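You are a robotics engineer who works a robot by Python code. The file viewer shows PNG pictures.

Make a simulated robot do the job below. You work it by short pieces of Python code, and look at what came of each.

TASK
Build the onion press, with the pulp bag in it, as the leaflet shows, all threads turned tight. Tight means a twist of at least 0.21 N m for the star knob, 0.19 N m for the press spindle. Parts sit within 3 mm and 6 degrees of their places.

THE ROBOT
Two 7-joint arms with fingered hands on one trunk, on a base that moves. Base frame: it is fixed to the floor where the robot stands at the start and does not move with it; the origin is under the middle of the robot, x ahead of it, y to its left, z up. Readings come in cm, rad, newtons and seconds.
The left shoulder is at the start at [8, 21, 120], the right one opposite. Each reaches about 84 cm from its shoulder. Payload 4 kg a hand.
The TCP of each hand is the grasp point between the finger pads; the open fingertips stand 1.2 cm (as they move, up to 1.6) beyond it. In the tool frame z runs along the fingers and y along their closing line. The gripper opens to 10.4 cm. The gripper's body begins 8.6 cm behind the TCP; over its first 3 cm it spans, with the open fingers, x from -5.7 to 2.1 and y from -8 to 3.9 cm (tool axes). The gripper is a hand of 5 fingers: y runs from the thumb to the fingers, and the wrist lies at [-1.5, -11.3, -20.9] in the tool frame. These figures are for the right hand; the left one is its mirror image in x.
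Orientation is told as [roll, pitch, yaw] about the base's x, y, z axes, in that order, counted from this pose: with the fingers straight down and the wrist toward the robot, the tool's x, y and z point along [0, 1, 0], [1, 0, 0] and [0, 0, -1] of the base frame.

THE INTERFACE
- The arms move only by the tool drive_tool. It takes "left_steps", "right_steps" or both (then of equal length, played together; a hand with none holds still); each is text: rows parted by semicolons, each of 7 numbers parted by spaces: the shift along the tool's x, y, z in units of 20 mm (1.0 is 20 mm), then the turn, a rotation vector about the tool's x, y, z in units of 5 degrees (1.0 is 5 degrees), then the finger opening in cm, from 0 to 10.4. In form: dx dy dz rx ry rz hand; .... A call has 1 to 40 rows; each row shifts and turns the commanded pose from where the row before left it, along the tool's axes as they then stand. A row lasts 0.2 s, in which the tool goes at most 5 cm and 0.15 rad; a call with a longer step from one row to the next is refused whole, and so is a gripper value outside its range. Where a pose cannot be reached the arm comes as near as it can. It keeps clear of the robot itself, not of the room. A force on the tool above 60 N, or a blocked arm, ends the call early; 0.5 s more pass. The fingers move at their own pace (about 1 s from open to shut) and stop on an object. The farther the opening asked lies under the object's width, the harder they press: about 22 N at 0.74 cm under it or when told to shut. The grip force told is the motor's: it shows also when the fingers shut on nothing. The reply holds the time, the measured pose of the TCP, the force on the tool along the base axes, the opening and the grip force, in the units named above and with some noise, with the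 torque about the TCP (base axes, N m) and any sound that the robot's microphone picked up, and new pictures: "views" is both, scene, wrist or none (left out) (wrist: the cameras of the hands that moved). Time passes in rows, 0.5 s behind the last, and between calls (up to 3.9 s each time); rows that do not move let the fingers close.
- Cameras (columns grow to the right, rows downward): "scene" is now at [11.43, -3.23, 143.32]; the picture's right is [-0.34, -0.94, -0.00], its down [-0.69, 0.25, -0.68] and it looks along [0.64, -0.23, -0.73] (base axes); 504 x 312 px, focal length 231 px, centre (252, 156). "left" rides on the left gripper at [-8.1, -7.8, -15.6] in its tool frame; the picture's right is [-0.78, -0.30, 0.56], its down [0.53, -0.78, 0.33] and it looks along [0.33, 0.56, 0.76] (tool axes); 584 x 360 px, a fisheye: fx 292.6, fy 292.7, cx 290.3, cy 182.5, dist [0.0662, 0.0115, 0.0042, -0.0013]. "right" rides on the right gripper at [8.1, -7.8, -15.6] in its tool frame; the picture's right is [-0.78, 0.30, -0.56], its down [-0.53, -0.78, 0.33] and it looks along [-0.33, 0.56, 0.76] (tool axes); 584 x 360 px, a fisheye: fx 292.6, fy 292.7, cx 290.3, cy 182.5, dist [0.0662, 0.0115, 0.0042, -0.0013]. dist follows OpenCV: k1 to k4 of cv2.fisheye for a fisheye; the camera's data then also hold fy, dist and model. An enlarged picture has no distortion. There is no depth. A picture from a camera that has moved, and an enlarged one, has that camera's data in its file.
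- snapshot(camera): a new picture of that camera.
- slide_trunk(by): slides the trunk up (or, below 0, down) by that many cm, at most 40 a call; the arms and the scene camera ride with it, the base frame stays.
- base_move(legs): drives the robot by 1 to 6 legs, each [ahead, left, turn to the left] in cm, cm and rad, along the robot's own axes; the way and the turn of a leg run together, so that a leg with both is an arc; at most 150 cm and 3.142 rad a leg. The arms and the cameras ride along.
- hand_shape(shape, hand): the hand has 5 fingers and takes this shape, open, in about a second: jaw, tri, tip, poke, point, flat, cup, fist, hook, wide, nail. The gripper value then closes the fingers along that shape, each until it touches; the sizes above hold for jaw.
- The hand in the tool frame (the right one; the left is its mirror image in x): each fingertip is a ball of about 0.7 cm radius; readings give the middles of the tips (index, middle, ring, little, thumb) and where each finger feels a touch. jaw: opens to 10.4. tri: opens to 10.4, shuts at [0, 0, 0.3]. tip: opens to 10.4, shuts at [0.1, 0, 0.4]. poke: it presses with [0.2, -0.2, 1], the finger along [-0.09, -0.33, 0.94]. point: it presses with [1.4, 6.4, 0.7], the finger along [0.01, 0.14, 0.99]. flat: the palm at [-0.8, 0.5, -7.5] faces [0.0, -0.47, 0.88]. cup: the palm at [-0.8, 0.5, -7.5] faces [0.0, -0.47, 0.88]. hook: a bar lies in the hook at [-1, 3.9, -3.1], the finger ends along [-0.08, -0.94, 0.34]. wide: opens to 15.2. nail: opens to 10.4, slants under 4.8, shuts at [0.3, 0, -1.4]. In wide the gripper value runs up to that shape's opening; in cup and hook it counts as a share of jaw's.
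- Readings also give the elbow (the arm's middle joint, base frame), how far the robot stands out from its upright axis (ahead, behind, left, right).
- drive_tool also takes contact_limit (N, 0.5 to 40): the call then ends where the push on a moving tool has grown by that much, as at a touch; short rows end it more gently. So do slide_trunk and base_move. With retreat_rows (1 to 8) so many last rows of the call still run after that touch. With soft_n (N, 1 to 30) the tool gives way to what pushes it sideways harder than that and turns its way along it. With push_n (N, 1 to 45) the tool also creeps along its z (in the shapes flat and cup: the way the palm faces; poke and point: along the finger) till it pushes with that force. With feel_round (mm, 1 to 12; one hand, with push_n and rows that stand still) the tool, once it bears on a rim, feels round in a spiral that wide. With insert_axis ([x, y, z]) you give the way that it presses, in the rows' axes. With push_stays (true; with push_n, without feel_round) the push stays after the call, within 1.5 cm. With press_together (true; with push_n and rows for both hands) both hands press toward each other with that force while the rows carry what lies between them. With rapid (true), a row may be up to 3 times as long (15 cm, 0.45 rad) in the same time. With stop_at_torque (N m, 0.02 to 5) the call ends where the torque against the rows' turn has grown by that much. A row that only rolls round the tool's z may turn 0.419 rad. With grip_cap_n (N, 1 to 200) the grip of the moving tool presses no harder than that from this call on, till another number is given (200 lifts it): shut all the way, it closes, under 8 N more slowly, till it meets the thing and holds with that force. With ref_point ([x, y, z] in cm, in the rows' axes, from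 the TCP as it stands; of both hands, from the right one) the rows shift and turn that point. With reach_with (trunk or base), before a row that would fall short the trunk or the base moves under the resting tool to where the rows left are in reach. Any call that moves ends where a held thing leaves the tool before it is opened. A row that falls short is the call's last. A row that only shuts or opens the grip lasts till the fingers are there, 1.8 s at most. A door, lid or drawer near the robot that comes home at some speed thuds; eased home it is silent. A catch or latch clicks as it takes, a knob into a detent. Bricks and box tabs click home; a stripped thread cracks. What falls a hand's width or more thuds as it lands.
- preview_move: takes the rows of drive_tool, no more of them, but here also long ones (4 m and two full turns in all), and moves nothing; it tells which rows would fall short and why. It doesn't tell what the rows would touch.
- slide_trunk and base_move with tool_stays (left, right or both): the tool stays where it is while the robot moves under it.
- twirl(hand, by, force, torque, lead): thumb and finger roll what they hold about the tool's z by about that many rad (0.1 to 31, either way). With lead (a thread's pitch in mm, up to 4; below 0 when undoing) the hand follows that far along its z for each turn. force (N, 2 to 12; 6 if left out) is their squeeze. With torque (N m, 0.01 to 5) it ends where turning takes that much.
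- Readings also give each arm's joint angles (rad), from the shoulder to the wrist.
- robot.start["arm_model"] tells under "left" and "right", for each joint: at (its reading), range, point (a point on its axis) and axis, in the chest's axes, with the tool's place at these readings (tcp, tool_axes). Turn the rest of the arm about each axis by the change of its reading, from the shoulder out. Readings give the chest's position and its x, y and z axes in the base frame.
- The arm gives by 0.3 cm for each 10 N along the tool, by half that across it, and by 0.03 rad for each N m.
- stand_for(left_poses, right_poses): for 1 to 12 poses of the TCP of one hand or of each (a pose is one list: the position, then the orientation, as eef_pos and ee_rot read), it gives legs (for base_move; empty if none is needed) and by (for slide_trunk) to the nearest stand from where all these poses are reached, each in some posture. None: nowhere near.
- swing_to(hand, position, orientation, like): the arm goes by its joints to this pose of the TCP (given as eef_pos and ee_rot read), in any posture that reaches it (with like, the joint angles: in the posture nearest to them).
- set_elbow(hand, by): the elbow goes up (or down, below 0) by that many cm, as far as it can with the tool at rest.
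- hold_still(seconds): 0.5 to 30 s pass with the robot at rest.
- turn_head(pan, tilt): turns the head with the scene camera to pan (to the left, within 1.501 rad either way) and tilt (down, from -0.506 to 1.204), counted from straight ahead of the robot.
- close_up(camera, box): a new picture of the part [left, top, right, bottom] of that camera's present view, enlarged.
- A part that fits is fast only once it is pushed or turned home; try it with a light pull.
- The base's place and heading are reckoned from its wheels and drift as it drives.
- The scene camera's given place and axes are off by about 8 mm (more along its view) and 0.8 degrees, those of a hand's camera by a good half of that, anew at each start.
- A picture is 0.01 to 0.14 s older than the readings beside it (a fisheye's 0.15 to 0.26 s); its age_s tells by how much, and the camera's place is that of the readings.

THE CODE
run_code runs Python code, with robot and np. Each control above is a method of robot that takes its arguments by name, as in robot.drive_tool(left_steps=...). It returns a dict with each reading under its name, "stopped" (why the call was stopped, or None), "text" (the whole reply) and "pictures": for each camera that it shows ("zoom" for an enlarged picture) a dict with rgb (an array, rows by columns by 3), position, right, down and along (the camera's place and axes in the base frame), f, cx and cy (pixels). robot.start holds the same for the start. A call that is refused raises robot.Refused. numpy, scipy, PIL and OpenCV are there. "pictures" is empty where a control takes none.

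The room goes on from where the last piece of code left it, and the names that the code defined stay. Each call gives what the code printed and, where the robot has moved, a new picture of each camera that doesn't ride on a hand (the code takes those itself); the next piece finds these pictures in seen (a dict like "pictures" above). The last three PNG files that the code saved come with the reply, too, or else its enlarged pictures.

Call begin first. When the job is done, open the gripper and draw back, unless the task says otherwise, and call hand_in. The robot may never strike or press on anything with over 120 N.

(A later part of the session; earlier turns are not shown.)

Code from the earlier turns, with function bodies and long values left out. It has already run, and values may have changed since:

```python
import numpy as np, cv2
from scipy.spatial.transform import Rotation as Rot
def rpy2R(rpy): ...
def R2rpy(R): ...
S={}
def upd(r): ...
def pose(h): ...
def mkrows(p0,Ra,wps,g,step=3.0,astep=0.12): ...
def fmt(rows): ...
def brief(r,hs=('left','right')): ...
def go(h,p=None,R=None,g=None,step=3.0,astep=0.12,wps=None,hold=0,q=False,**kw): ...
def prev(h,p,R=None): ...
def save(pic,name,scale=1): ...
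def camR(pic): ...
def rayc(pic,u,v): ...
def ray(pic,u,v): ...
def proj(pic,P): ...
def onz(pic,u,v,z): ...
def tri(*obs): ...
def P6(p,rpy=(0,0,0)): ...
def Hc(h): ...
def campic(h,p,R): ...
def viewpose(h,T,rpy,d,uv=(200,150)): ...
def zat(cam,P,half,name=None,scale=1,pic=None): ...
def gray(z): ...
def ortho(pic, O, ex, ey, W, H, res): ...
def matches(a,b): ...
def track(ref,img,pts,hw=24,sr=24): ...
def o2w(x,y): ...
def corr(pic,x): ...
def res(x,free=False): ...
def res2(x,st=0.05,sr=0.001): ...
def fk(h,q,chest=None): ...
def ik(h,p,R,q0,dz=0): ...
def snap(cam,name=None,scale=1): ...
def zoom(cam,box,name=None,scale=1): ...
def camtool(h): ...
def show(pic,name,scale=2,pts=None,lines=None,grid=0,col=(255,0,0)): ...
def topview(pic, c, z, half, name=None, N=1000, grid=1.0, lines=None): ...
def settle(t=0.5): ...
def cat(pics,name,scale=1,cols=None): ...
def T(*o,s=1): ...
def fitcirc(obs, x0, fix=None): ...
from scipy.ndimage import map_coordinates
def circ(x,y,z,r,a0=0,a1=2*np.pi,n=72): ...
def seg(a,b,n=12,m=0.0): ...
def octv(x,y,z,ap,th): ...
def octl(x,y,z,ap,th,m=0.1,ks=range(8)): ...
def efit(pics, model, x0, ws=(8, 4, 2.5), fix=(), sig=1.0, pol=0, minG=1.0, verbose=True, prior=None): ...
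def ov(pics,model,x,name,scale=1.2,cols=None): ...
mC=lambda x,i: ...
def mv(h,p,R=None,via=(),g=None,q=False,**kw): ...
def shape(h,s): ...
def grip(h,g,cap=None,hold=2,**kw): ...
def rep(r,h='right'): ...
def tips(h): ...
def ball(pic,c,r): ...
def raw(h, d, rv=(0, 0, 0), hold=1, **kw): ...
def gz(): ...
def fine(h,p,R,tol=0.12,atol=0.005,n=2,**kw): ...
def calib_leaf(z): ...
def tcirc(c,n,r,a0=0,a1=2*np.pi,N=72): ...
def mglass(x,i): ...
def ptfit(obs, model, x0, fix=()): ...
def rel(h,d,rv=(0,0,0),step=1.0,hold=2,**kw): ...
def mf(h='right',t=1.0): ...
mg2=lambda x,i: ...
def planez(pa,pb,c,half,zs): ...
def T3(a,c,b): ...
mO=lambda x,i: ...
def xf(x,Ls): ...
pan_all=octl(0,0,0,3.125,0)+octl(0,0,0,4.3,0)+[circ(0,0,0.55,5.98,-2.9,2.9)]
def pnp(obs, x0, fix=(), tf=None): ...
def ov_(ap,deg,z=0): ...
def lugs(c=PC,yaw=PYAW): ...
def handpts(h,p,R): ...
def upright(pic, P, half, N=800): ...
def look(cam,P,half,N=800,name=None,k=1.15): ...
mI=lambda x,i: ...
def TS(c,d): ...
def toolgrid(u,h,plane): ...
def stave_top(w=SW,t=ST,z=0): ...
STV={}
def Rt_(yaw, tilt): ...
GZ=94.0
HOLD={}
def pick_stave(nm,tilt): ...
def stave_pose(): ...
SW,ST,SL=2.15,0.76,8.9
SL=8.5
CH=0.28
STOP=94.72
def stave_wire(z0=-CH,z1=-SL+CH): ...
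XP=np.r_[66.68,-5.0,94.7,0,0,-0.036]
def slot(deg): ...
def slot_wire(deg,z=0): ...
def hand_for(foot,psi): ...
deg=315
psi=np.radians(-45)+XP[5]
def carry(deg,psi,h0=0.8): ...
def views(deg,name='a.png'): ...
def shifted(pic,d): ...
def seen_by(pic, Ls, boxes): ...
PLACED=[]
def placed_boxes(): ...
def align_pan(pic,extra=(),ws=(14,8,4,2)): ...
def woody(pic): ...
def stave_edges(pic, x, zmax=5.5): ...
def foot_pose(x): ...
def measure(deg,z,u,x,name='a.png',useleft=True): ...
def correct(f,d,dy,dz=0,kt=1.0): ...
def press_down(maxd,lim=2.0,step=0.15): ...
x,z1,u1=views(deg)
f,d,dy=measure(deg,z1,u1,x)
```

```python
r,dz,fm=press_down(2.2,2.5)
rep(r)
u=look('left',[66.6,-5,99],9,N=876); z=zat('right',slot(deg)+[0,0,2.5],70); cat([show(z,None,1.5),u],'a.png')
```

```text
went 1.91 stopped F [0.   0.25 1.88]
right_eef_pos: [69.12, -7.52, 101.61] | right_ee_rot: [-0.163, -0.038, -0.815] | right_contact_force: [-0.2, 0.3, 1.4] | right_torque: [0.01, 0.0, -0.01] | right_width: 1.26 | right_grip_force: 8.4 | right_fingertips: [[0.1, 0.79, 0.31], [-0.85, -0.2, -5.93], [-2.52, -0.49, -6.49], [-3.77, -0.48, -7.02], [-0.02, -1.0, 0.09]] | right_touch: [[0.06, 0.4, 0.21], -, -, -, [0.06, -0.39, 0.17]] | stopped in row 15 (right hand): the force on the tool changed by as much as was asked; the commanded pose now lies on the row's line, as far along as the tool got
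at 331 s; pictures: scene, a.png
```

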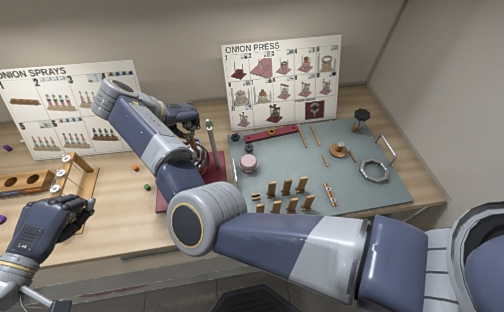

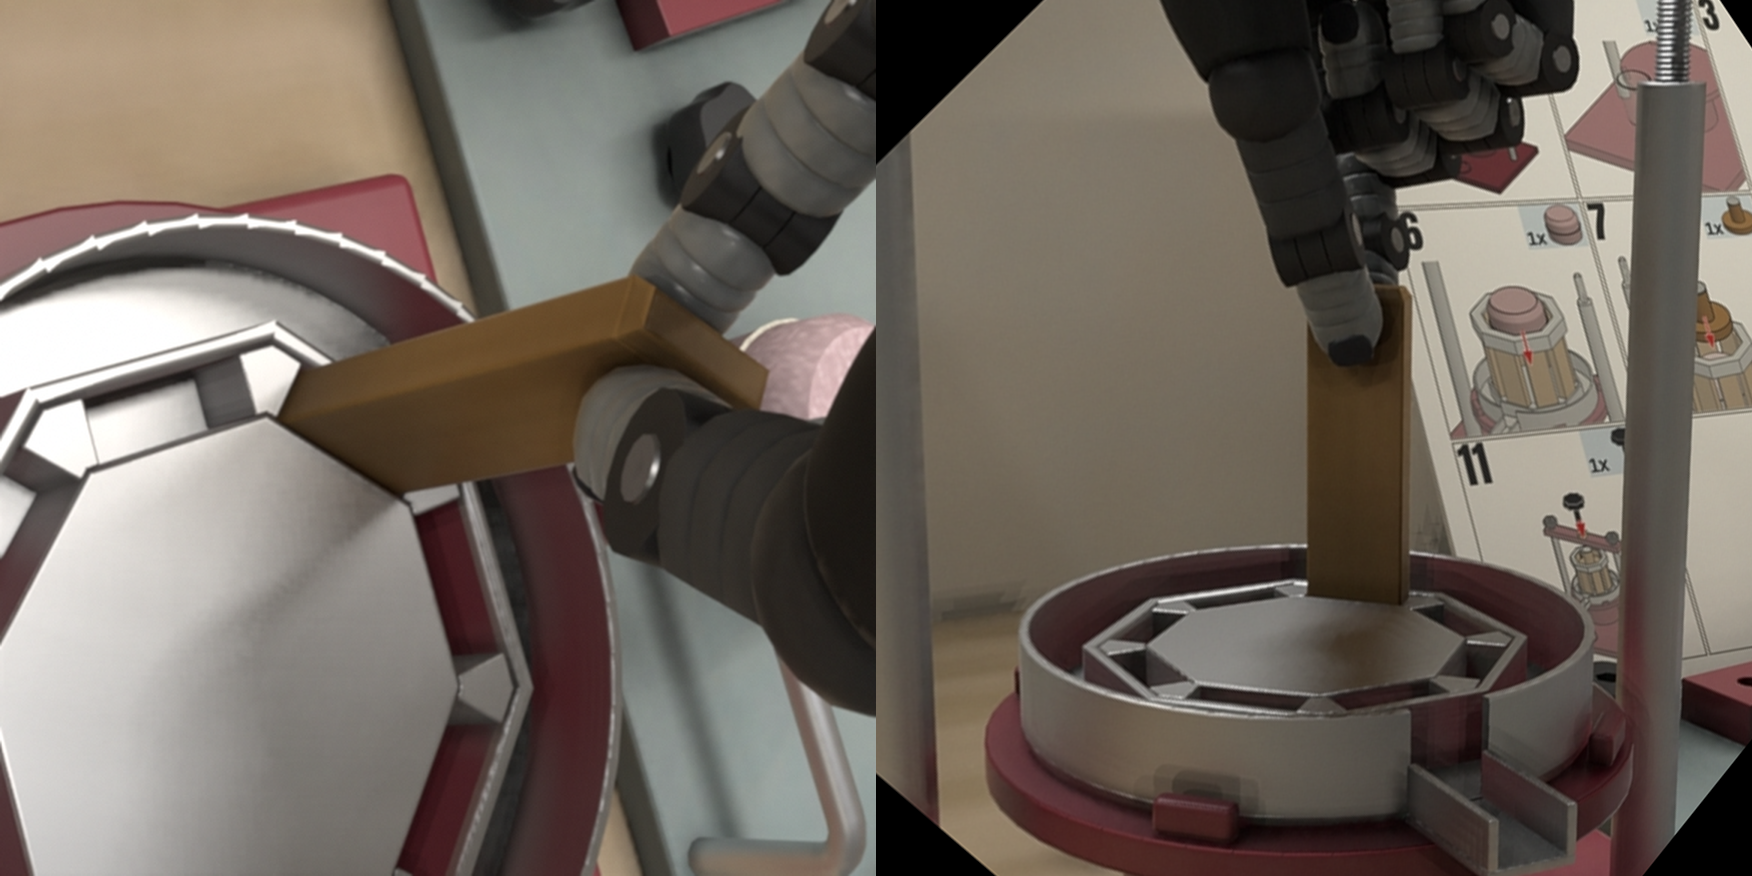

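```python
def release_stave(deg):
    r=grip('right',1.45,hold=1); r=grip('right',2.1,hold=1)
    r=rel('right',[0,0,2.5],step=0.6,hold=0,contact_limit=4)
    if r['stopped']: print(r['text']); raise RuntimeError
    PLACED.append(deg)
    r=rel('right',[0,0,112.5-pose('right')[0][2]],step=2,hold=1)
def check(name='a.png'):
    settle(); u=look('left',[66.6,-5,98.5],8,N=876); z=zat('right',[66.6,-5,98],75)
    L=sum([xf(np.r_[slot(d)+[0,0,7.06],0,0,np.radians(d)+XP[5]],stave_wire(-CH,-7.06))[:5] for d in PLACED],[])
    za,_=align_pan(z); ua,_=align_pan(u)
    cat([show(za,None,1.4,lines=L,col=(0,255,0)),show(ua,None,818/876,lines=L,col=(0,255,0))],name); return za,ua
release_stave(315); za,ua=check()
```

```text
right_eef_pos: [69.11, -7.52, 101.58] | right_ee_rot: [-0.162, -0.038, -0.815] | right_contact_force: [0.3, 0.4, 0.9] | right_mean force: [0.23, 0.0, 1.29] | right_torque: [0.01, -0.01, 0.01] | right_width: 1.47 | right_grip_force: 0.0 | right_fingertips: [[0.19, 1.01, 0.32], [-0.85, -0.2, -5.93], [-2.46, -0.6, -6.47], [-3.75, -0.55, -7.13], [-0.06, -1.22, 0.21]] | right_touch: [[0.02, 0.43, 0.28], -, -, -, [0.01, -0.32, 0.21]]
right_eef_pos: [69.0, -7.58, 101.54] | right_ee_rot: [-0.162, -0.036, -0.814] | right_contact_force: [-0.2, 0.1, 0.0] | right_mean force: [-0.12, -0.08, 0.2] | right_torque: [-0.01, 0.04, -0.02] | right_width: 2.22 | right_grip_force: 0.0 | right_fingertips: [[-0.01, 1.67, 0.39], [-0.85, -0.29, -4.86], [-2.46, -0.7, -5.76], [-3.65, -0.91, -6.32], [-0.02, -1.85, 0.28]]
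fit [-0.165 -0.084] n 133 med px 0.28 inl 0.95
fit [-0.101  0.107] n 129 med px 0.64 inl 0.87
at 336 s; pictures: scene, a.png
```

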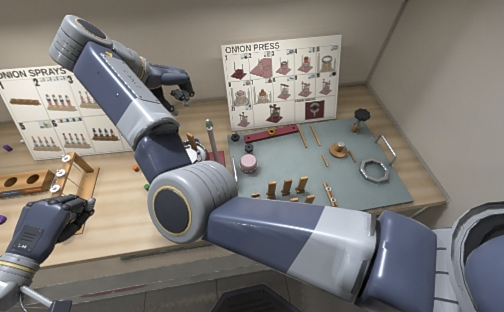

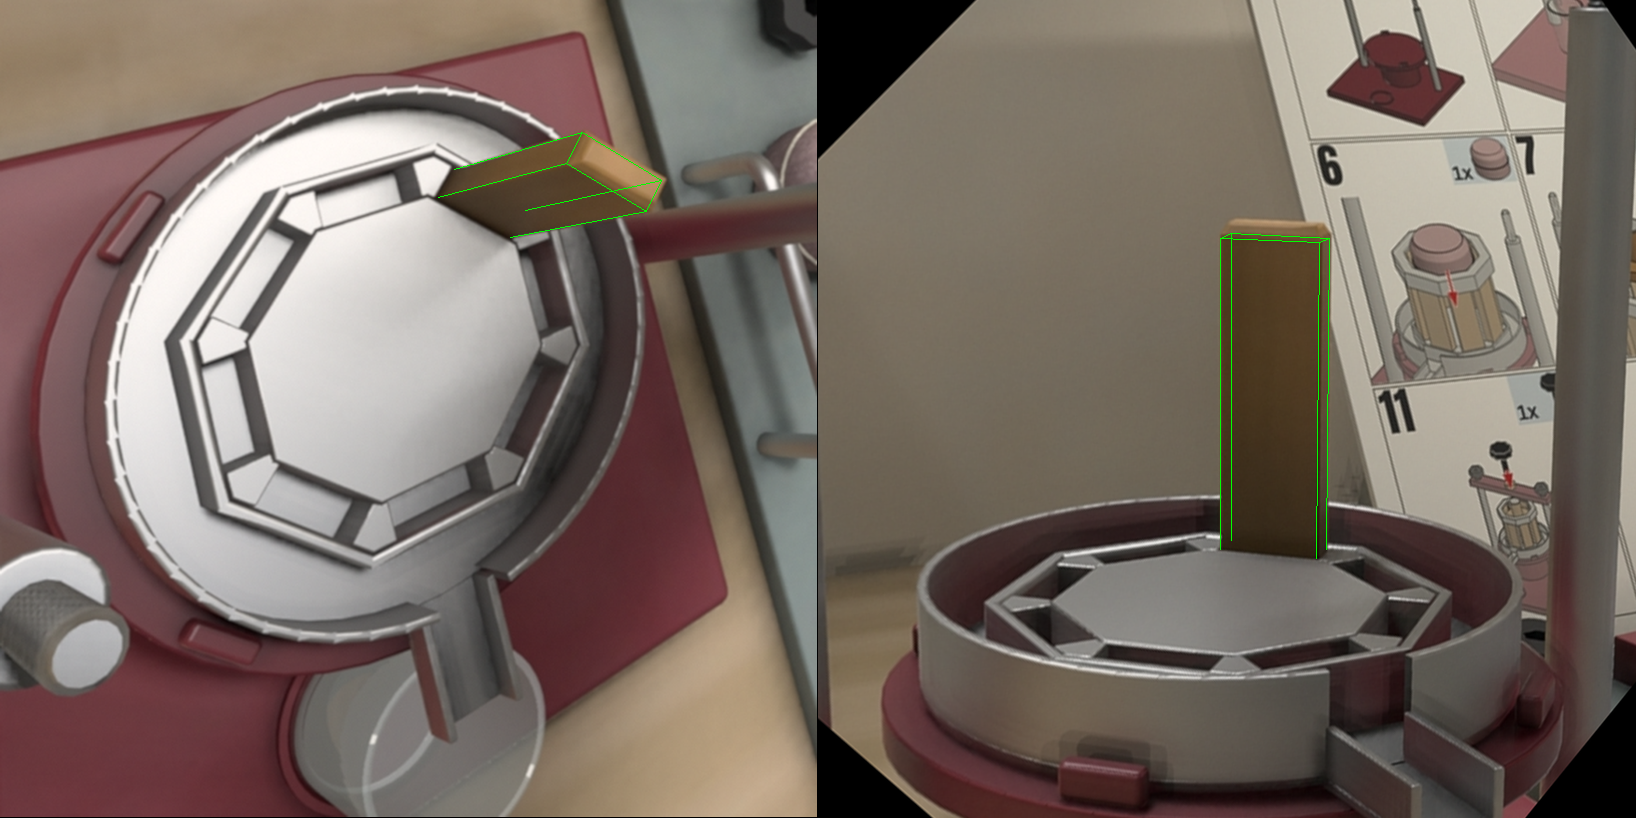

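```python
def pick_stave(nm,tilt):
    R=Rt_(-0.021,tilt); gp=np.r_[STV[nm][:2],GZ]; tcp=gp-R@np.array([0,0,0.35])
    p0,Ra=pose('right'); via=[]
    if p0[1]>-16: via=[([60,-6,112.5],Ra),([55,-17,112.5],Rot.from_rotvec(0.5*Rot.from_matrix(R@Ra.T).as_rotvec()).as_matrix()@Ra)]
    mv('right',tcp+[0,0,3.0],R,via=via+[(np.r_[tcp[:2],103],R)],g=2.4,q=True)
    mv('right',tcp,R,step=0.8,contact_limit=4)
    r=upd(robot.drive_tool(right_steps='0 0 0 0 0 0 1.2',grip_cap_n=4)); r=grip('right',0,cap=8,hold=2)
    p,Rm=pose('right'); HOLD['top']=Rm.T@(np.r_[STV[nm][:2],STOP]-p); HOLD['R']=Rm.T@Rot.from_rotvec([0,0,-0.021]).as_matrix()
    if not 0.9<S['right_width']<1.6: raise RuntimeError('grip')
    r=rel('right',[0,0,2],step=0.4,hold=0,contact_limit=4)
    if r['stopped']: print(r['text']); raise RuntimeError
    r=rel('right',[0,0,9],step=1.8,hold=0)
def hover(nm,deg,psideg,tilt,useleft=True):
    pick_stave(nm,tilt); carry(deg,np.radians(psideg)+XP[5])
    x,z1,u1=views(deg); return measure(deg,z1,u1,x,useleft=useleft)
deg=0; f,d,dy=hover('B2',0,0,0.0)
```

```text
right at [52.79, -28.56, 94.28] [-0.003, -0.002, -0.024] err [-0.013  0.032 -0.07 ] elbow [14.62, -22.81, 102.76] q [-1.803, 0.459, 1.819, 2.093, -0.354, -1.293, -0.194] w 2.59 gf 0.0
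right_eef_pos: [52.81, -28.6, 94.27] | right_ee_rot: [-0.004, -0.004, -0.024] | right_contact_force: [1.0, -0.1, -0.5] | right_mean force: [0.15, -0.1, 0.23] | right_torque: [-0.01, -0.01, -0.01] | right_width: 0.22 | right_grip_force: 7.9 | right_fingertips: [[0.05, 0.83, 0.43], [-0.97, -0.28, -5.31], [-2.5, -0.67, -6.18], [-3.51, -0.65, -6.69], [-0.01, -0.97, 0.32]] | right_touch: [[0.12, 0.37, 0.49], -, -, -, [-0.02, -0.39, 0.31]]
Traceback (most recent call last):
  File "code81", line 17, in <module>
    deg=0; f,d,dy=hover('B2',0,0,0.0)
                  ~~~~~^^^^^^^^^^^^^^
  File "code81", line 15, in hover
    pick_stave(nm,tilt); carry(deg,np.radians(psideg)+XP[5])
    ~~~~~~~~~~^^^^^^^^^
  File "code81", line 10, in pick_stave
    if not 0.9<S['right_width']<1.6: raise RuntimeError('grip')
                                     ^^^^^^^^^^^^^^^^^^^^^^^^^^
RuntimeError: grip
at 347 s; pictures: scene
```

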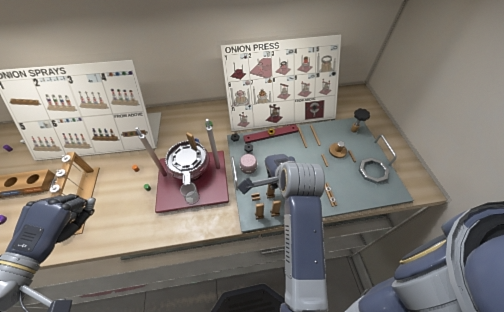

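```python
print(repr(S['right_touch']))
def touches(r=None):
    t=(r or S).get('right_touch')
    if t is None: return [None]*5
    if isinstance(t,str): t=eval(t.replace(' -,',' None,').replace('[-,','[None,').replace(' -]',' None]'))
    return t
def lift_stave():
    r=rel('right',[0,0,2],step=0.4,hold=0,contact_limit=4)
    if r['stopped']: print(r['text']); raise RuntimeError
    r=rel('right',[0,0,9],step=1.8,hold=0)
def pick_stave(nm,tilt):
    R=Rt_(-0.021,tilt); gp=np.r_[STV[nm][:2],GZ]; tcp=gp-R@np.array([0,0,0.35])
    p0,Ra=pose('right'); via=[]
    if p0[1]>-16: via=[([60,-6,112.5],Ra),([55,-17,112.5],Rot.from_rotvec(0.5*Rot.from_matrix(R@Ra.T).as_rotvec()).as_matrix()@Ra)]
    mv('right',tcp+[0,0,3.0],R,via=via+[(np.r_[tcp[:2],103],R)],g=2.4,q=True)
    mv('right',tcp,R,step=0.8,contact_limit=4)
    r=upd(robot.drive_tool(right_steps='0 0 0 0 0 0 1.2',grip_cap_n=4)); r=grip('right',0,cap=8,hold=2)
    p,Rm=pose('right'); HOLD['top']=Rm.T@(np.r_[STV[nm][:2],STOP]-p); HOLD['R']=Rm.T@Rot.from_rotvec([0,0,-0.021]).as_matrix()
    t=touches(r)
    if t[0] is None or t[4] is None or not 0.5<t[0][1]-t[4][1]<1.1: raise RuntimeError('grip')
    lift_stave()
print(touches())
lift_stave(); carry(0,XP[5]); x,z1,u1=views(0); f,d,dy=measure(0,z1,u1,x)
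```

```text
[[0.12, 0.37, 0.49], None, None, None, [-0.02, -0.39, 0.31]]
[[0.12, 0.37, 0.49], None, None, None, [-0.02, -0.39, 0.31]]
right at [70.34, -5.12, 103.57] [-0.008, -0.003, -0.039] err [0.035 0.019 0.02 ] elbow [30.55, -12.07, 114.83] q [-1.077, 1.096, 0.908, 1.096, -1.012, -1.232, 0.302] w 0.18 gf 8.1
fit [0.039 0.029] n 54 med px 0.26 inl 0.83
fit [-0.111  0.092] n 57 med px 0.31 inl 0.79
fit [70.057 -5.097 95.197  0.012  0.033 -0.034] n 121 med px 0.64 inl 0.74
to slot [ 0.241 -0.034 -0.497] tilt [0.012 0.033] dyaw -0.002 change vs prediction [-0.253  0.001 -0.3    0.016  0.03  -0.001]
at 363 s; pictures: scene, a.png
```

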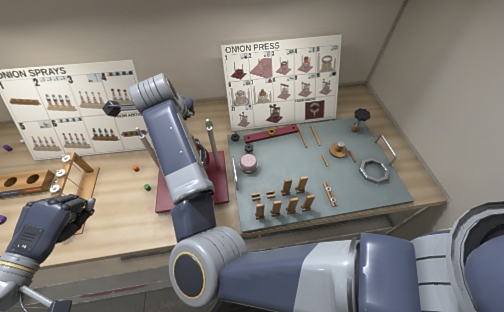

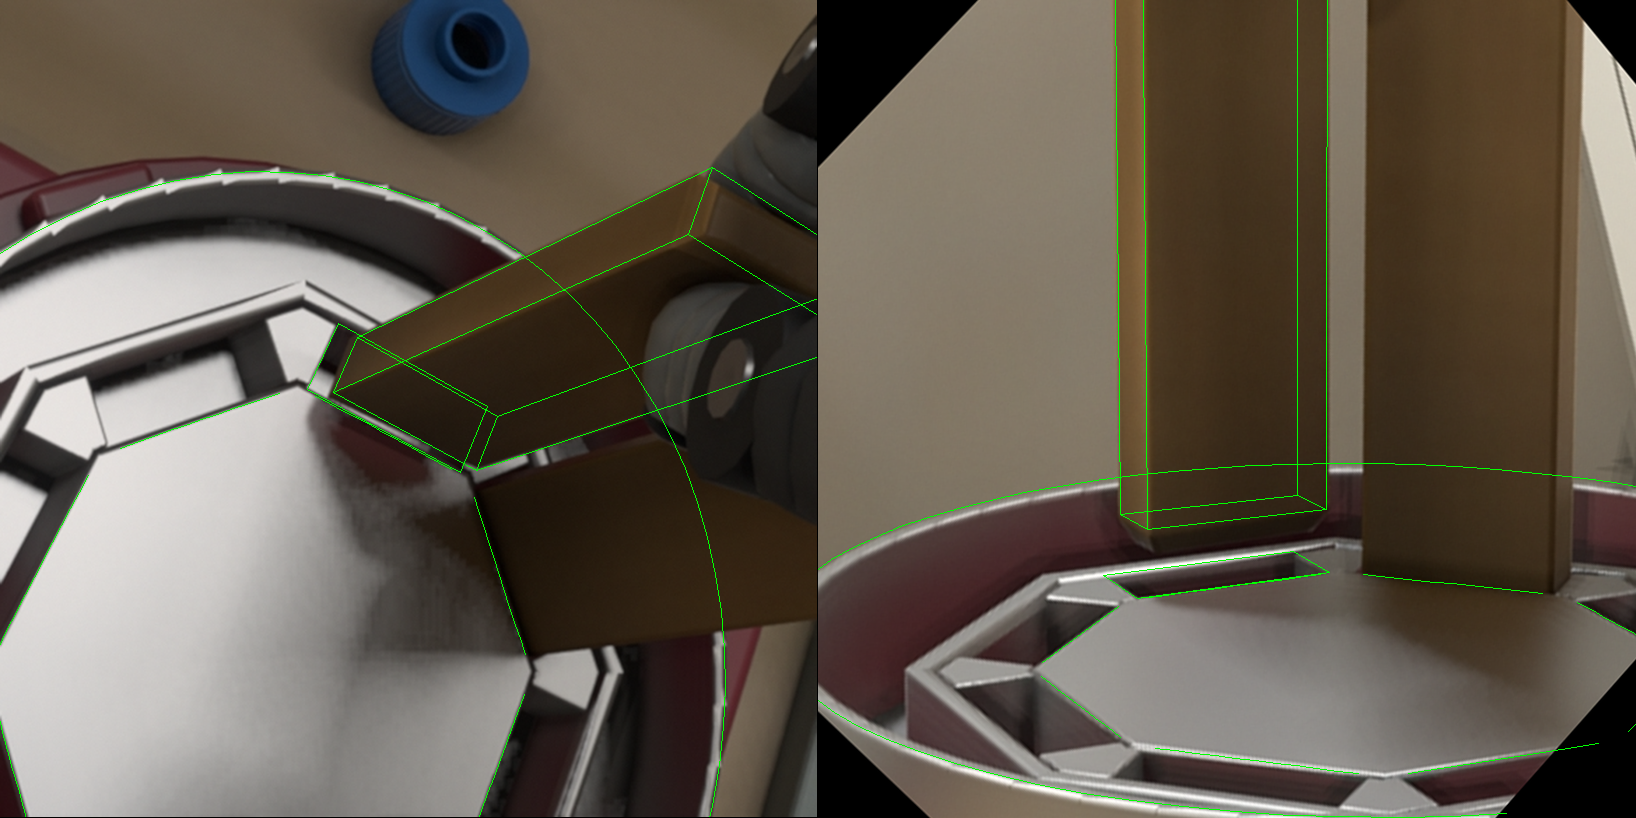

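```python
def finish(deg,f,d,dy,useleft=True):
    for i in range(3):
        if np.linalg.norm(d[:2])<0.07 and np.abs(f[3:5]).max()<0.015 and abs(dy)<0.03: break
        if np.linalg.norm(d[:2])>0.7: raise RuntimeError('far')
        correct(f,d,dy,min(0,d[2]+0.45) if d[2]<-0.3 else 0.15)
        x,z1,u1=views(deg,'b.png'); f,d,dy=measure(deg,z1,u1,x,'b.png',useleft)
    if np.linalg.norm(d[:2])>0.12: raise RuntimeError('not converged')
    r,dz,fm=press_down(-d[2]+1.75,2.5)
    depth=dz+d[2]; print('depth %.2f'%depth)
    if not(1.2<depth<1.7) or np.linalg.norm(fm[:2])>1.2:
        u=look('left',[66.6,-5,99],9,N=876); z=zat('right',slot(deg)+[0,0,2.5],70); cat([show(z,None,1.5),u],'a.png'); raise RuntimeError('depth')
    release_stave(deg); return check()
za,ua=finish(0,f,d,dy)
```

```text
fit [-0.022  0.116] n 52 med px 0.31 inl 0.83
fit [-0.112  0.092] n 50 med px 0.30 inl 0.84
fit [70.314 -5.155 95.142  0.005  0.001 -0.061] n 120 med px 0.49 inl 0.74
to slot [-0.016  0.025 -0.442] tilt [0.005 0.001] dyaw 0.025 change vs prediction [-0.18  -0.043  0.106  0.     0.002 -0.024]
went 1.66 stopped F [ 0.21 -0.45  0.58]
depth 1.22
right_eef_pos: [70.11, -5.13, 101.67] | right_ee_rot: [-0.012, -0.036, -0.036] | right_contact_force: [-0.2, -0.3, -0.3] | right_mean force: [0.33, 0.06, -0.13] | right_torque: [-0.01, 0.01, -0.04] | right_width: 1.29 | right_grip_force: 0.2 | right_fingertips: [[0.09, 1.52, 0.48], [-0.89, -0.37, -4.81], [-2.55, -0.68, -5.53], [-3.59, -0.81, -6.2], [0.05, -1.52, 0.2]]
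right_eef_pos: [70.11, -5.13, 101.67] | right_ee_rot: [-0.012, -0.036, -0.036] | right_contact_force: [0.2, -0.7, -0.1] | right_mean force: [0.14, -0.02, 0.31] | right_torque: [0.02, 0.0, -0.02] | right_width: 1.82 | right_grip_force: 0.0 | right_fingertips: [[0.07, 1.7, 0.5], [-0.8, -0.26, -4.79], [-2.55, -0.68, -5.53], [-3.59, -0.81, -6.2], [-0.01, -1.78, 0.3]]
fit [ 0.044 -0.162] n 112 med px 0.52 inl 0.85
fit [-0.105  0.115] n 113 med px 0.61 inl 0.90
at 373 s; pictures: scene, b.png, a.png
```

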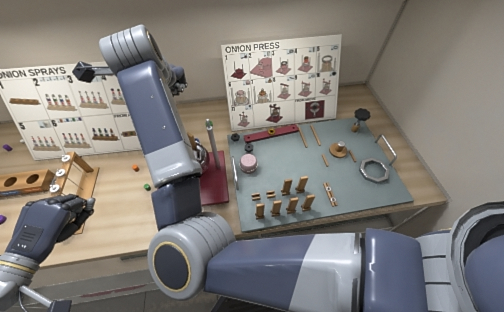

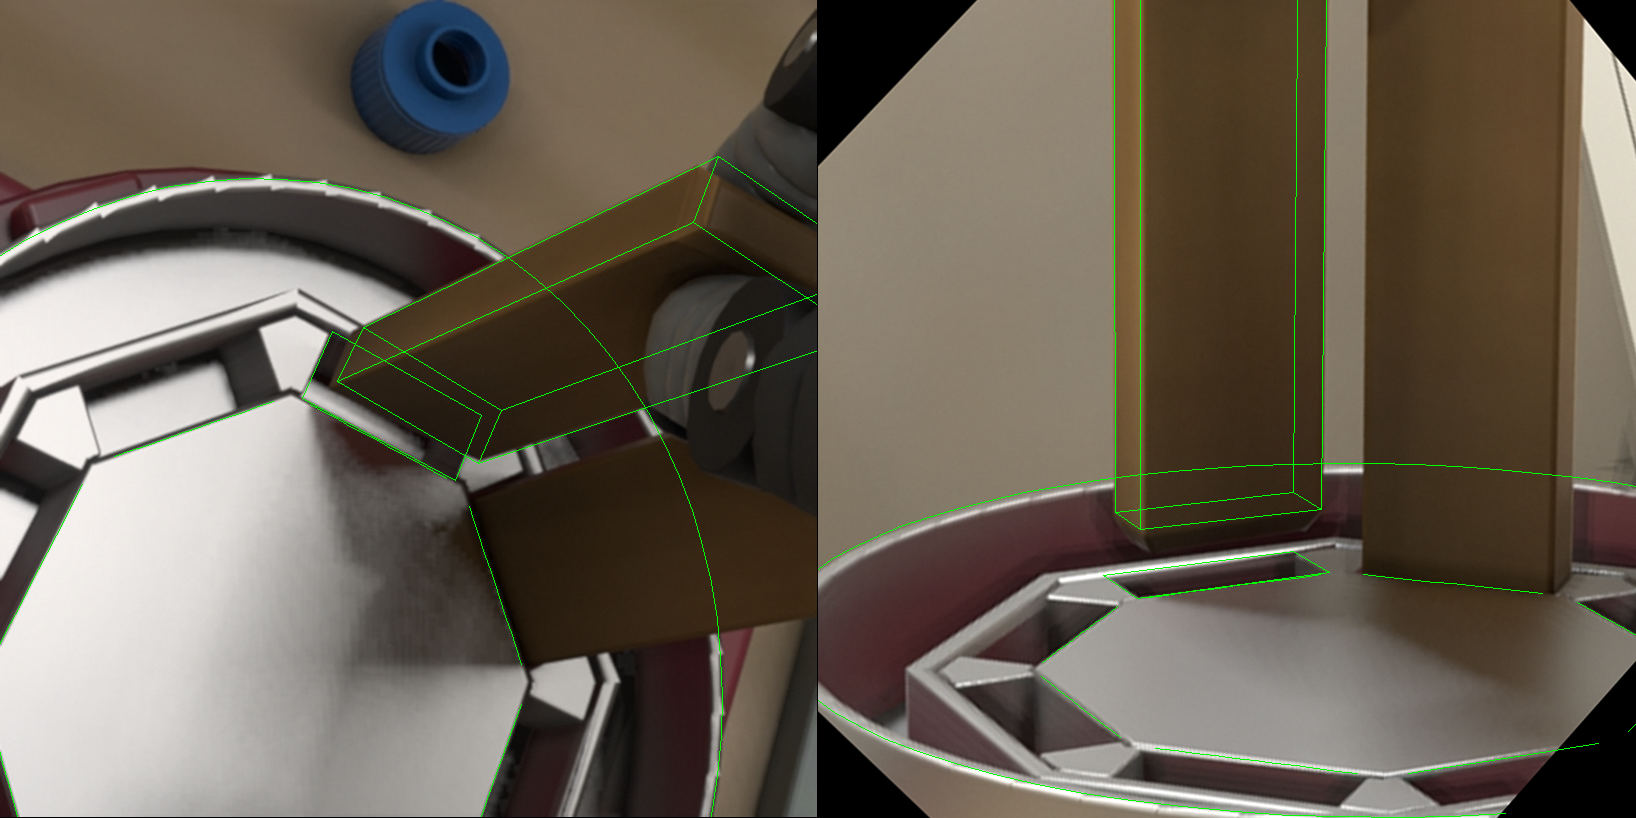

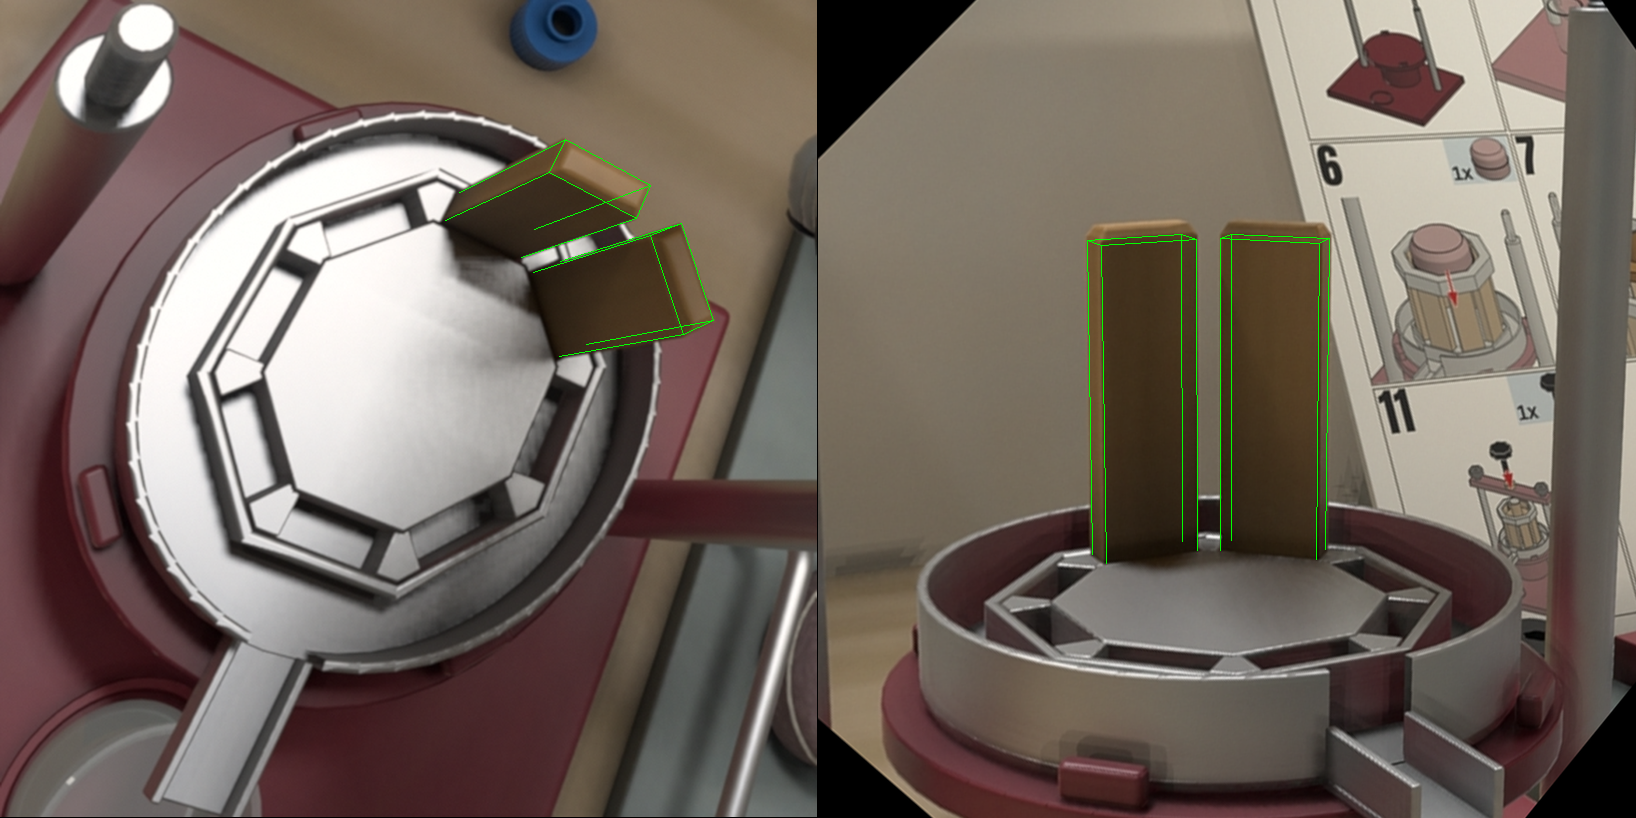

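```python
deg=270; f,d,dy=hover('B3',270,90,0.35)
look('left',[66.6,-9,104],9,N=800,name='b.png')
```

```text
right at [52.76, -33.09, 94.15] [-0.348, 0.0, -0.02] err [ 0.033  0.004 -0.179] elbow [18.09, -39.48, 99.78] q [-1.597, -0.093, 1.162, 2.047, -0.461, -1.525, 0.264] w 2.17 gf 0.2
right_eef_pos: [52.77, -33.09, 94.15] | right_ee_rot: [-0.349, 0.001, -0.02] | right_contact_force: [-0.5, 0.6, 0.4] | right_mean force: [-0.02, 0.25, 0.15] | right_torque: [-0.04, 0.0, 0.01] | right_width: 0.44 | right_grip_force: 8.1 | right_fingertips: [[0.13, 0.78, 0.39], [-0.87, -0.36, -5.58], [-2.48, -0.55, -6.38], [-3.62, -0.69, -6.91], [0.01, -1.07, 0.3]] | right_touch: [[0.14, 0.42, 0.42], -, -, -, [0.1, -0.34, 0.2]]
right at [66.43, -8.61, 103.51] [-0.35, -0.002, 1.534] err [ 0.004 -0.04   0.08 ] elbow [33.12, -17.62, 110.14] q [-0.866, 0.902, 0.819, 1.382, -0.031, -1.627, -1.527] w 0.42 gf 8.2
fit [ 0.122 -0.015] n 46 med px 0.39 inl 0.83
fit [-0.115  0.1  ] n 51 med px 0.53 inl 0.84
fit [66.688 -9.168 95.278 -0.038 -0.012  1.534] n 95 med px 0.43 inl 0.75
to slot [-0.138  0.551 -0.578] tilt [-0.038 -0.012] dyaw 0.000 change vs prediction [ 0.184 -0.489 -0.204 -0.041 -0.011  0.001]
at 400 s; pictures: scene, a.png, b.png
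```

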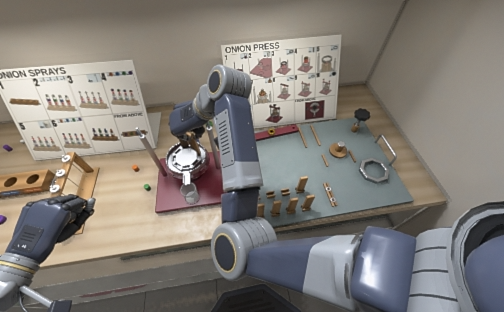

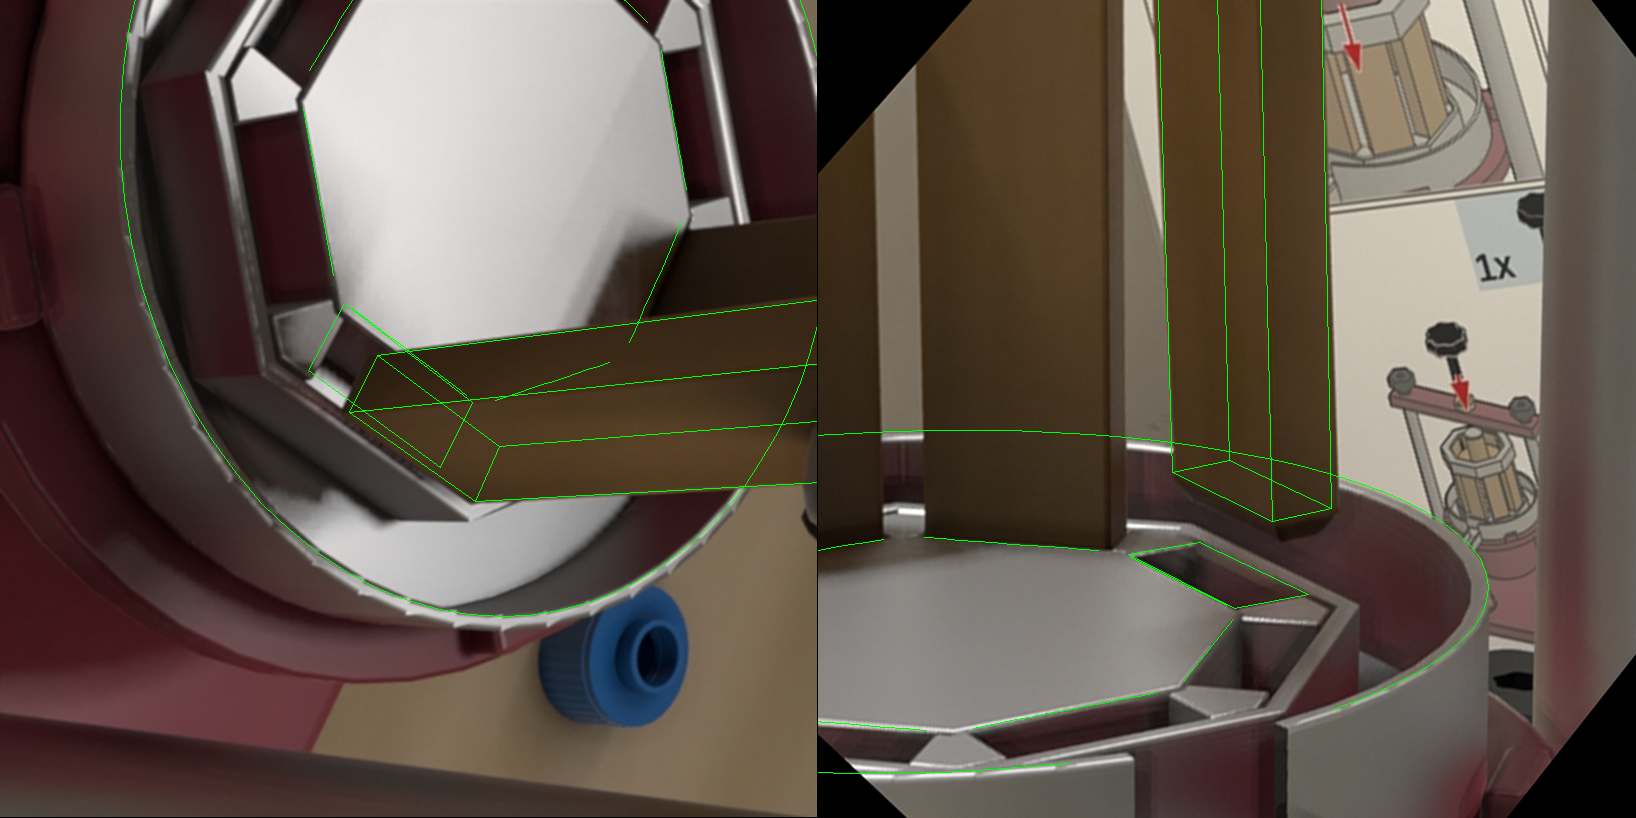

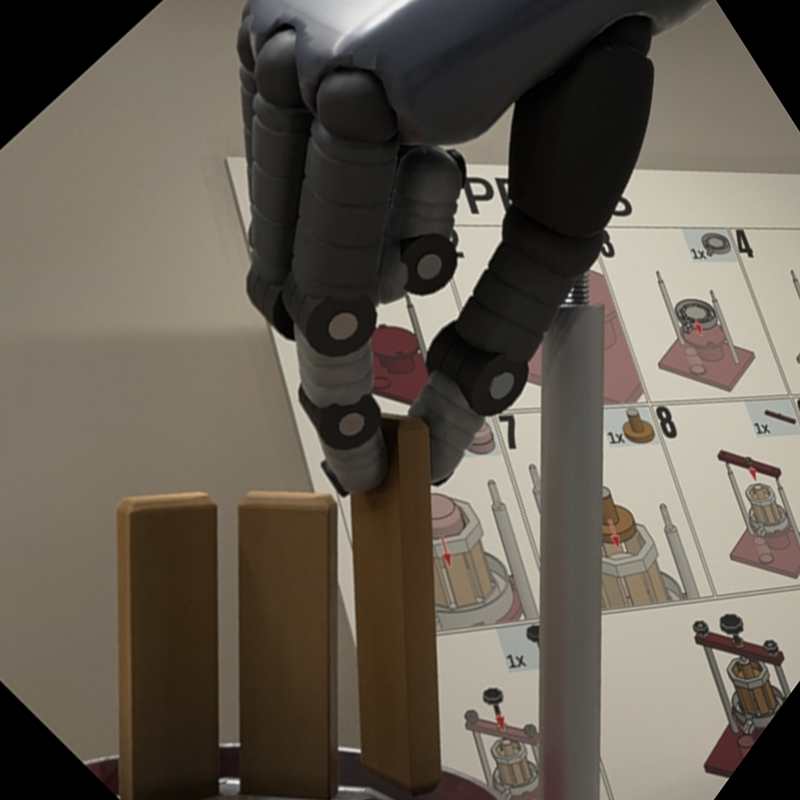

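```python
za,ua=finish(270,f,d,dy)
```

```text
fit [ 0.112 -0.176] n 45 med px 0.39 inl 0.71
fit [-0.113  0.101] n 49 med px 0.37 inl 0.86
fit [67.381 -8.783 95.23  -0.076 -0.216  1.655] n 66 med px 1.30 inl 0.45
to slot [-0.832  0.165 -0.53 ] tilt [-0.076 -0.216] dyaw -0.120 change vs prediction [ 0.932 -0.442 -0.003 -0.075 -0.217  0.121]
Traceback (most recent call last):
  File "code85", line 2, in <module>
    za,ua=finish(270,f,d,dy)
          ~~~~~~^^^^^^^^^^^^
  File "code83", line 5, in finish
    if np.linalg.norm(d[:2])>0.7: raise RuntimeError('far')
                                  ^^^^^^^^^^^^^^^^^^^^^^^^^
RuntimeError: far
at 401 s; pictures: scene, b.png
```

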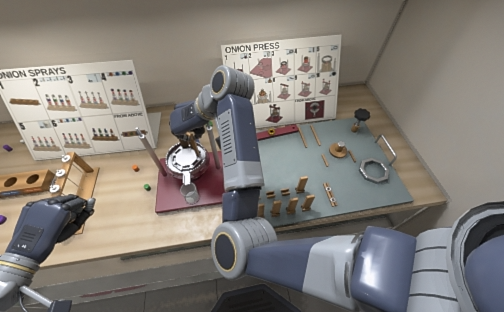

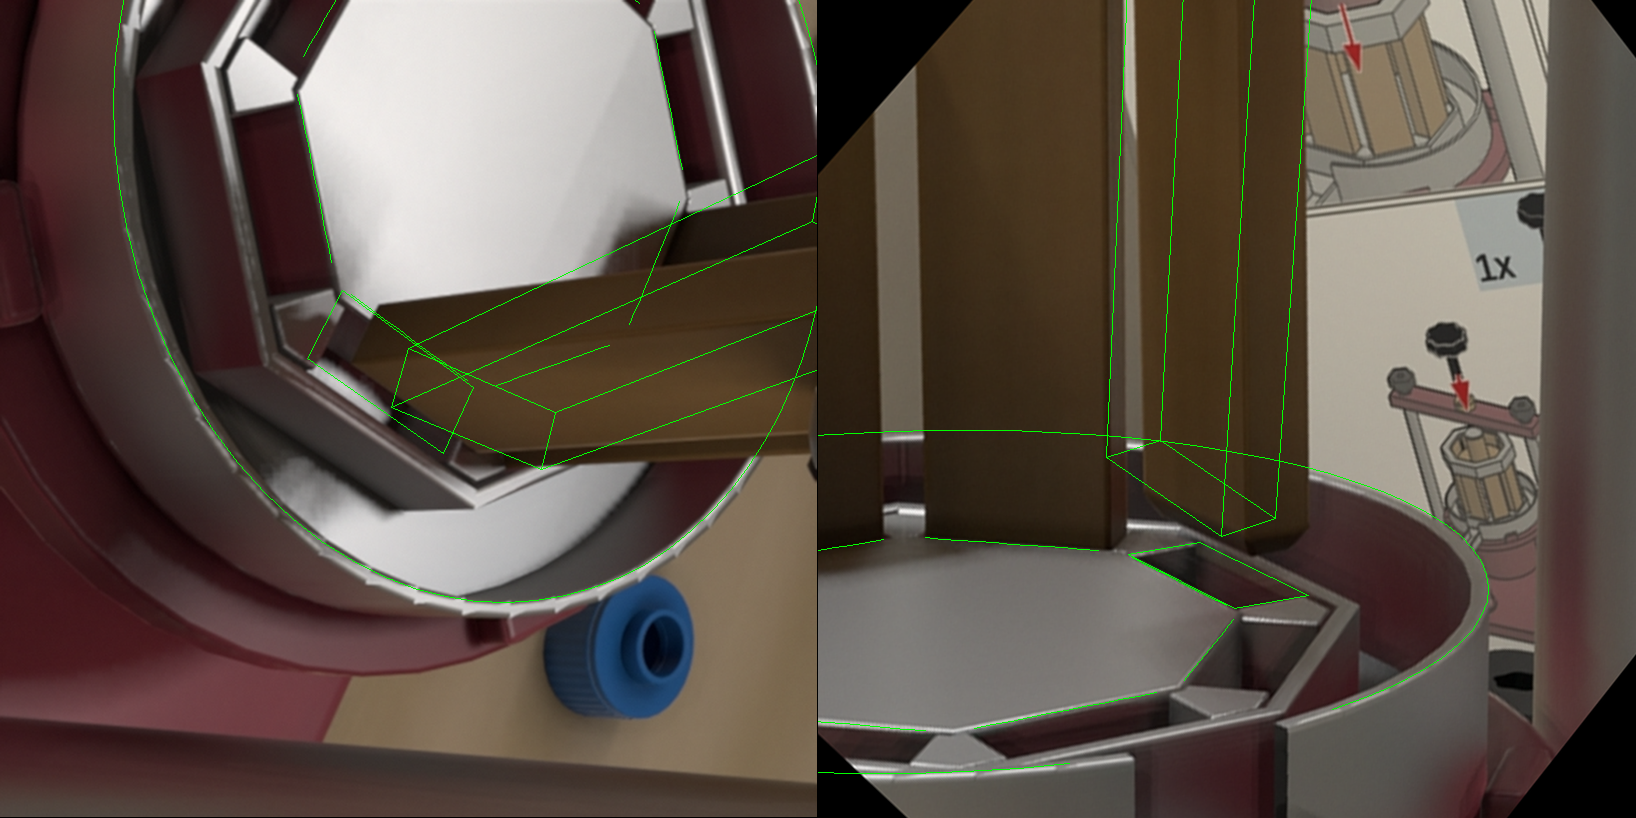

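```python
def escore(pics,model,x,sig=1.0):
    sc=[]
    for i,p in enumerate(pics):
        im=cv2.GaussianBlur(p['rgb'].astype(np.float32),(0,0),sig); U=[proj(p,L) for L in model(x,i)]
        if not U: continue
        m=np.vstack([(u[1:]+u[:-1])/2 for u in U]); t=np.vstack([u[1:]-u[:-1] for u in U]); n=np.c_[-t[:,1],t[:,0]]; n/=np.linalg.norm(n,axis=1,keepdims=True)
        v=[np.stack([map_coordinates(im[...,c],[(m+s*n)[:,1]-.5,(m+s*n)[:,0]-.5],order=1,mode='nearest') for c in range(3)],-1) for s in(-2.5,2.5)]
        sc.append(np.sqrt(np.minimum(np.linalg.norm(v[0]-v[1],axis=1),60)))
    return np.concatenate(sc).mean()
def measure(deg,z,u,x,name='a.png',useleft=True):
    held=[np.vstack(xf(x,stave_wire()))]
    za,dz=align_pan(z,held); f0=foot_pose(x); f0[:3]-=dz
    pics=[za]
    if useleft: ua,du=align_pan(u,held); pics.append(ua)
    else: ua=u
    E=[]
    for i,p in enumerate(pics):
        e=stave_edges(p,f0,5.2 if i==0 else 6.5); keep=seen_by(p,xf(f0,e),[B for B in placed_boxes() if np.linalg.norm(B.mean(0)[:2]-p['position'][:2])<np.linalg.norm(f0[:2]-p['position'][:2])]); E.append([e[k][j:j+2] for k,j in keep])
    # one array per picture for speed
    W=[woody(p) for p in pics]; model=lambda x,i:xf(x,E[i]); best=None
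    for a in(0,-0.025,0.025,-0.05,0.05):
        for b in(0,-0.03,0.03):
            er=np.array([np.cos(f0[5]),np.sin(f0[5])]); et=np.array([-er[1],er[0]]); sh=(a*er+b*et)*7.8
            g=f0.copy(); g[:2]+=sh; g[3]+=sh[1]/7.8; g[4]-=sh[0]/7.8
            if a and b: continue
            g=efit(W,model,g,ws=(12,6,3),minG=2,verbose=False,prior=lambda x:(x-f0)/np.array([.3,.3,.15,.03,.03,.02])); s=escore(W,model,g)
            if best is None or s>best[0]: best=(s,g)
    f=best[1]
    L=xf(f,stave_wire(CH,SL-CH))+slot_wire(deg)+xf(XP,pan_all[:8]+pan_all[-1:])
    cat([show(za,None,1.4,lines=L,col=(0,255,0)),show(ua,None,818/876,lines=L,col=(0,255,0))],name)
    d=slot(deg)-f[:3]; dy=(np.radians(deg)+XP[5]-f[5]+np.pi/2)%np.pi-np.pi/2
    print('score %.2f'%best[0],'to slot',d,'tilt',f[3:5],'dyaw %.3f'%dy,'vs prediction',f-f0)
    if np.abs(f-f0)[:3].max()<0.8 and np.abs(f-f0)[3:].max()<0.09:
        p,R=pose('right'); Mf=Rot.from_rotvec([f[3],f[4],0]).as_matrix()@Rot.from_rotvec([0,0,f[5]]).as_matrix()
        HOLD['R']=R.T@Mf; HOLD['top']=R.T@(f[:3]+dz+Mf@[0,0,SL]-p)
    else: raise RuntimeError('odd fit')
    return f,d,dy
def correct(f,d,dy,dz=0):
    p,R=pose('right'); x=foot_pose(stave_pose()); rv=np.array([-f[3],-f[4],dy*0.6]); M=Rot.from_rotvec(rv).as_matrix()
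    lever=p-x[:3]; return raw('right',M@lever-lever+np.array([d[0],d[1],dz]),rv,hold=2)
x,z1,u1=views(270); f,d,dy=measure(270,z1,u1,x)
```

```text
fit [ 0.113 -0.171] n 45 med px 0.62 inl 0.80
fit [-0.113  0.102] n 50 med px 0.46 inl 0.82
score 6.95 to slot [-0.014  0.134 -0.469] tilt [-0.013  0.008] dyaw -0.031 vs prediction [ 0.118 -0.414 -0.063 -0.012  0.007  0.032]
at 401 s; pictures: a.png
```

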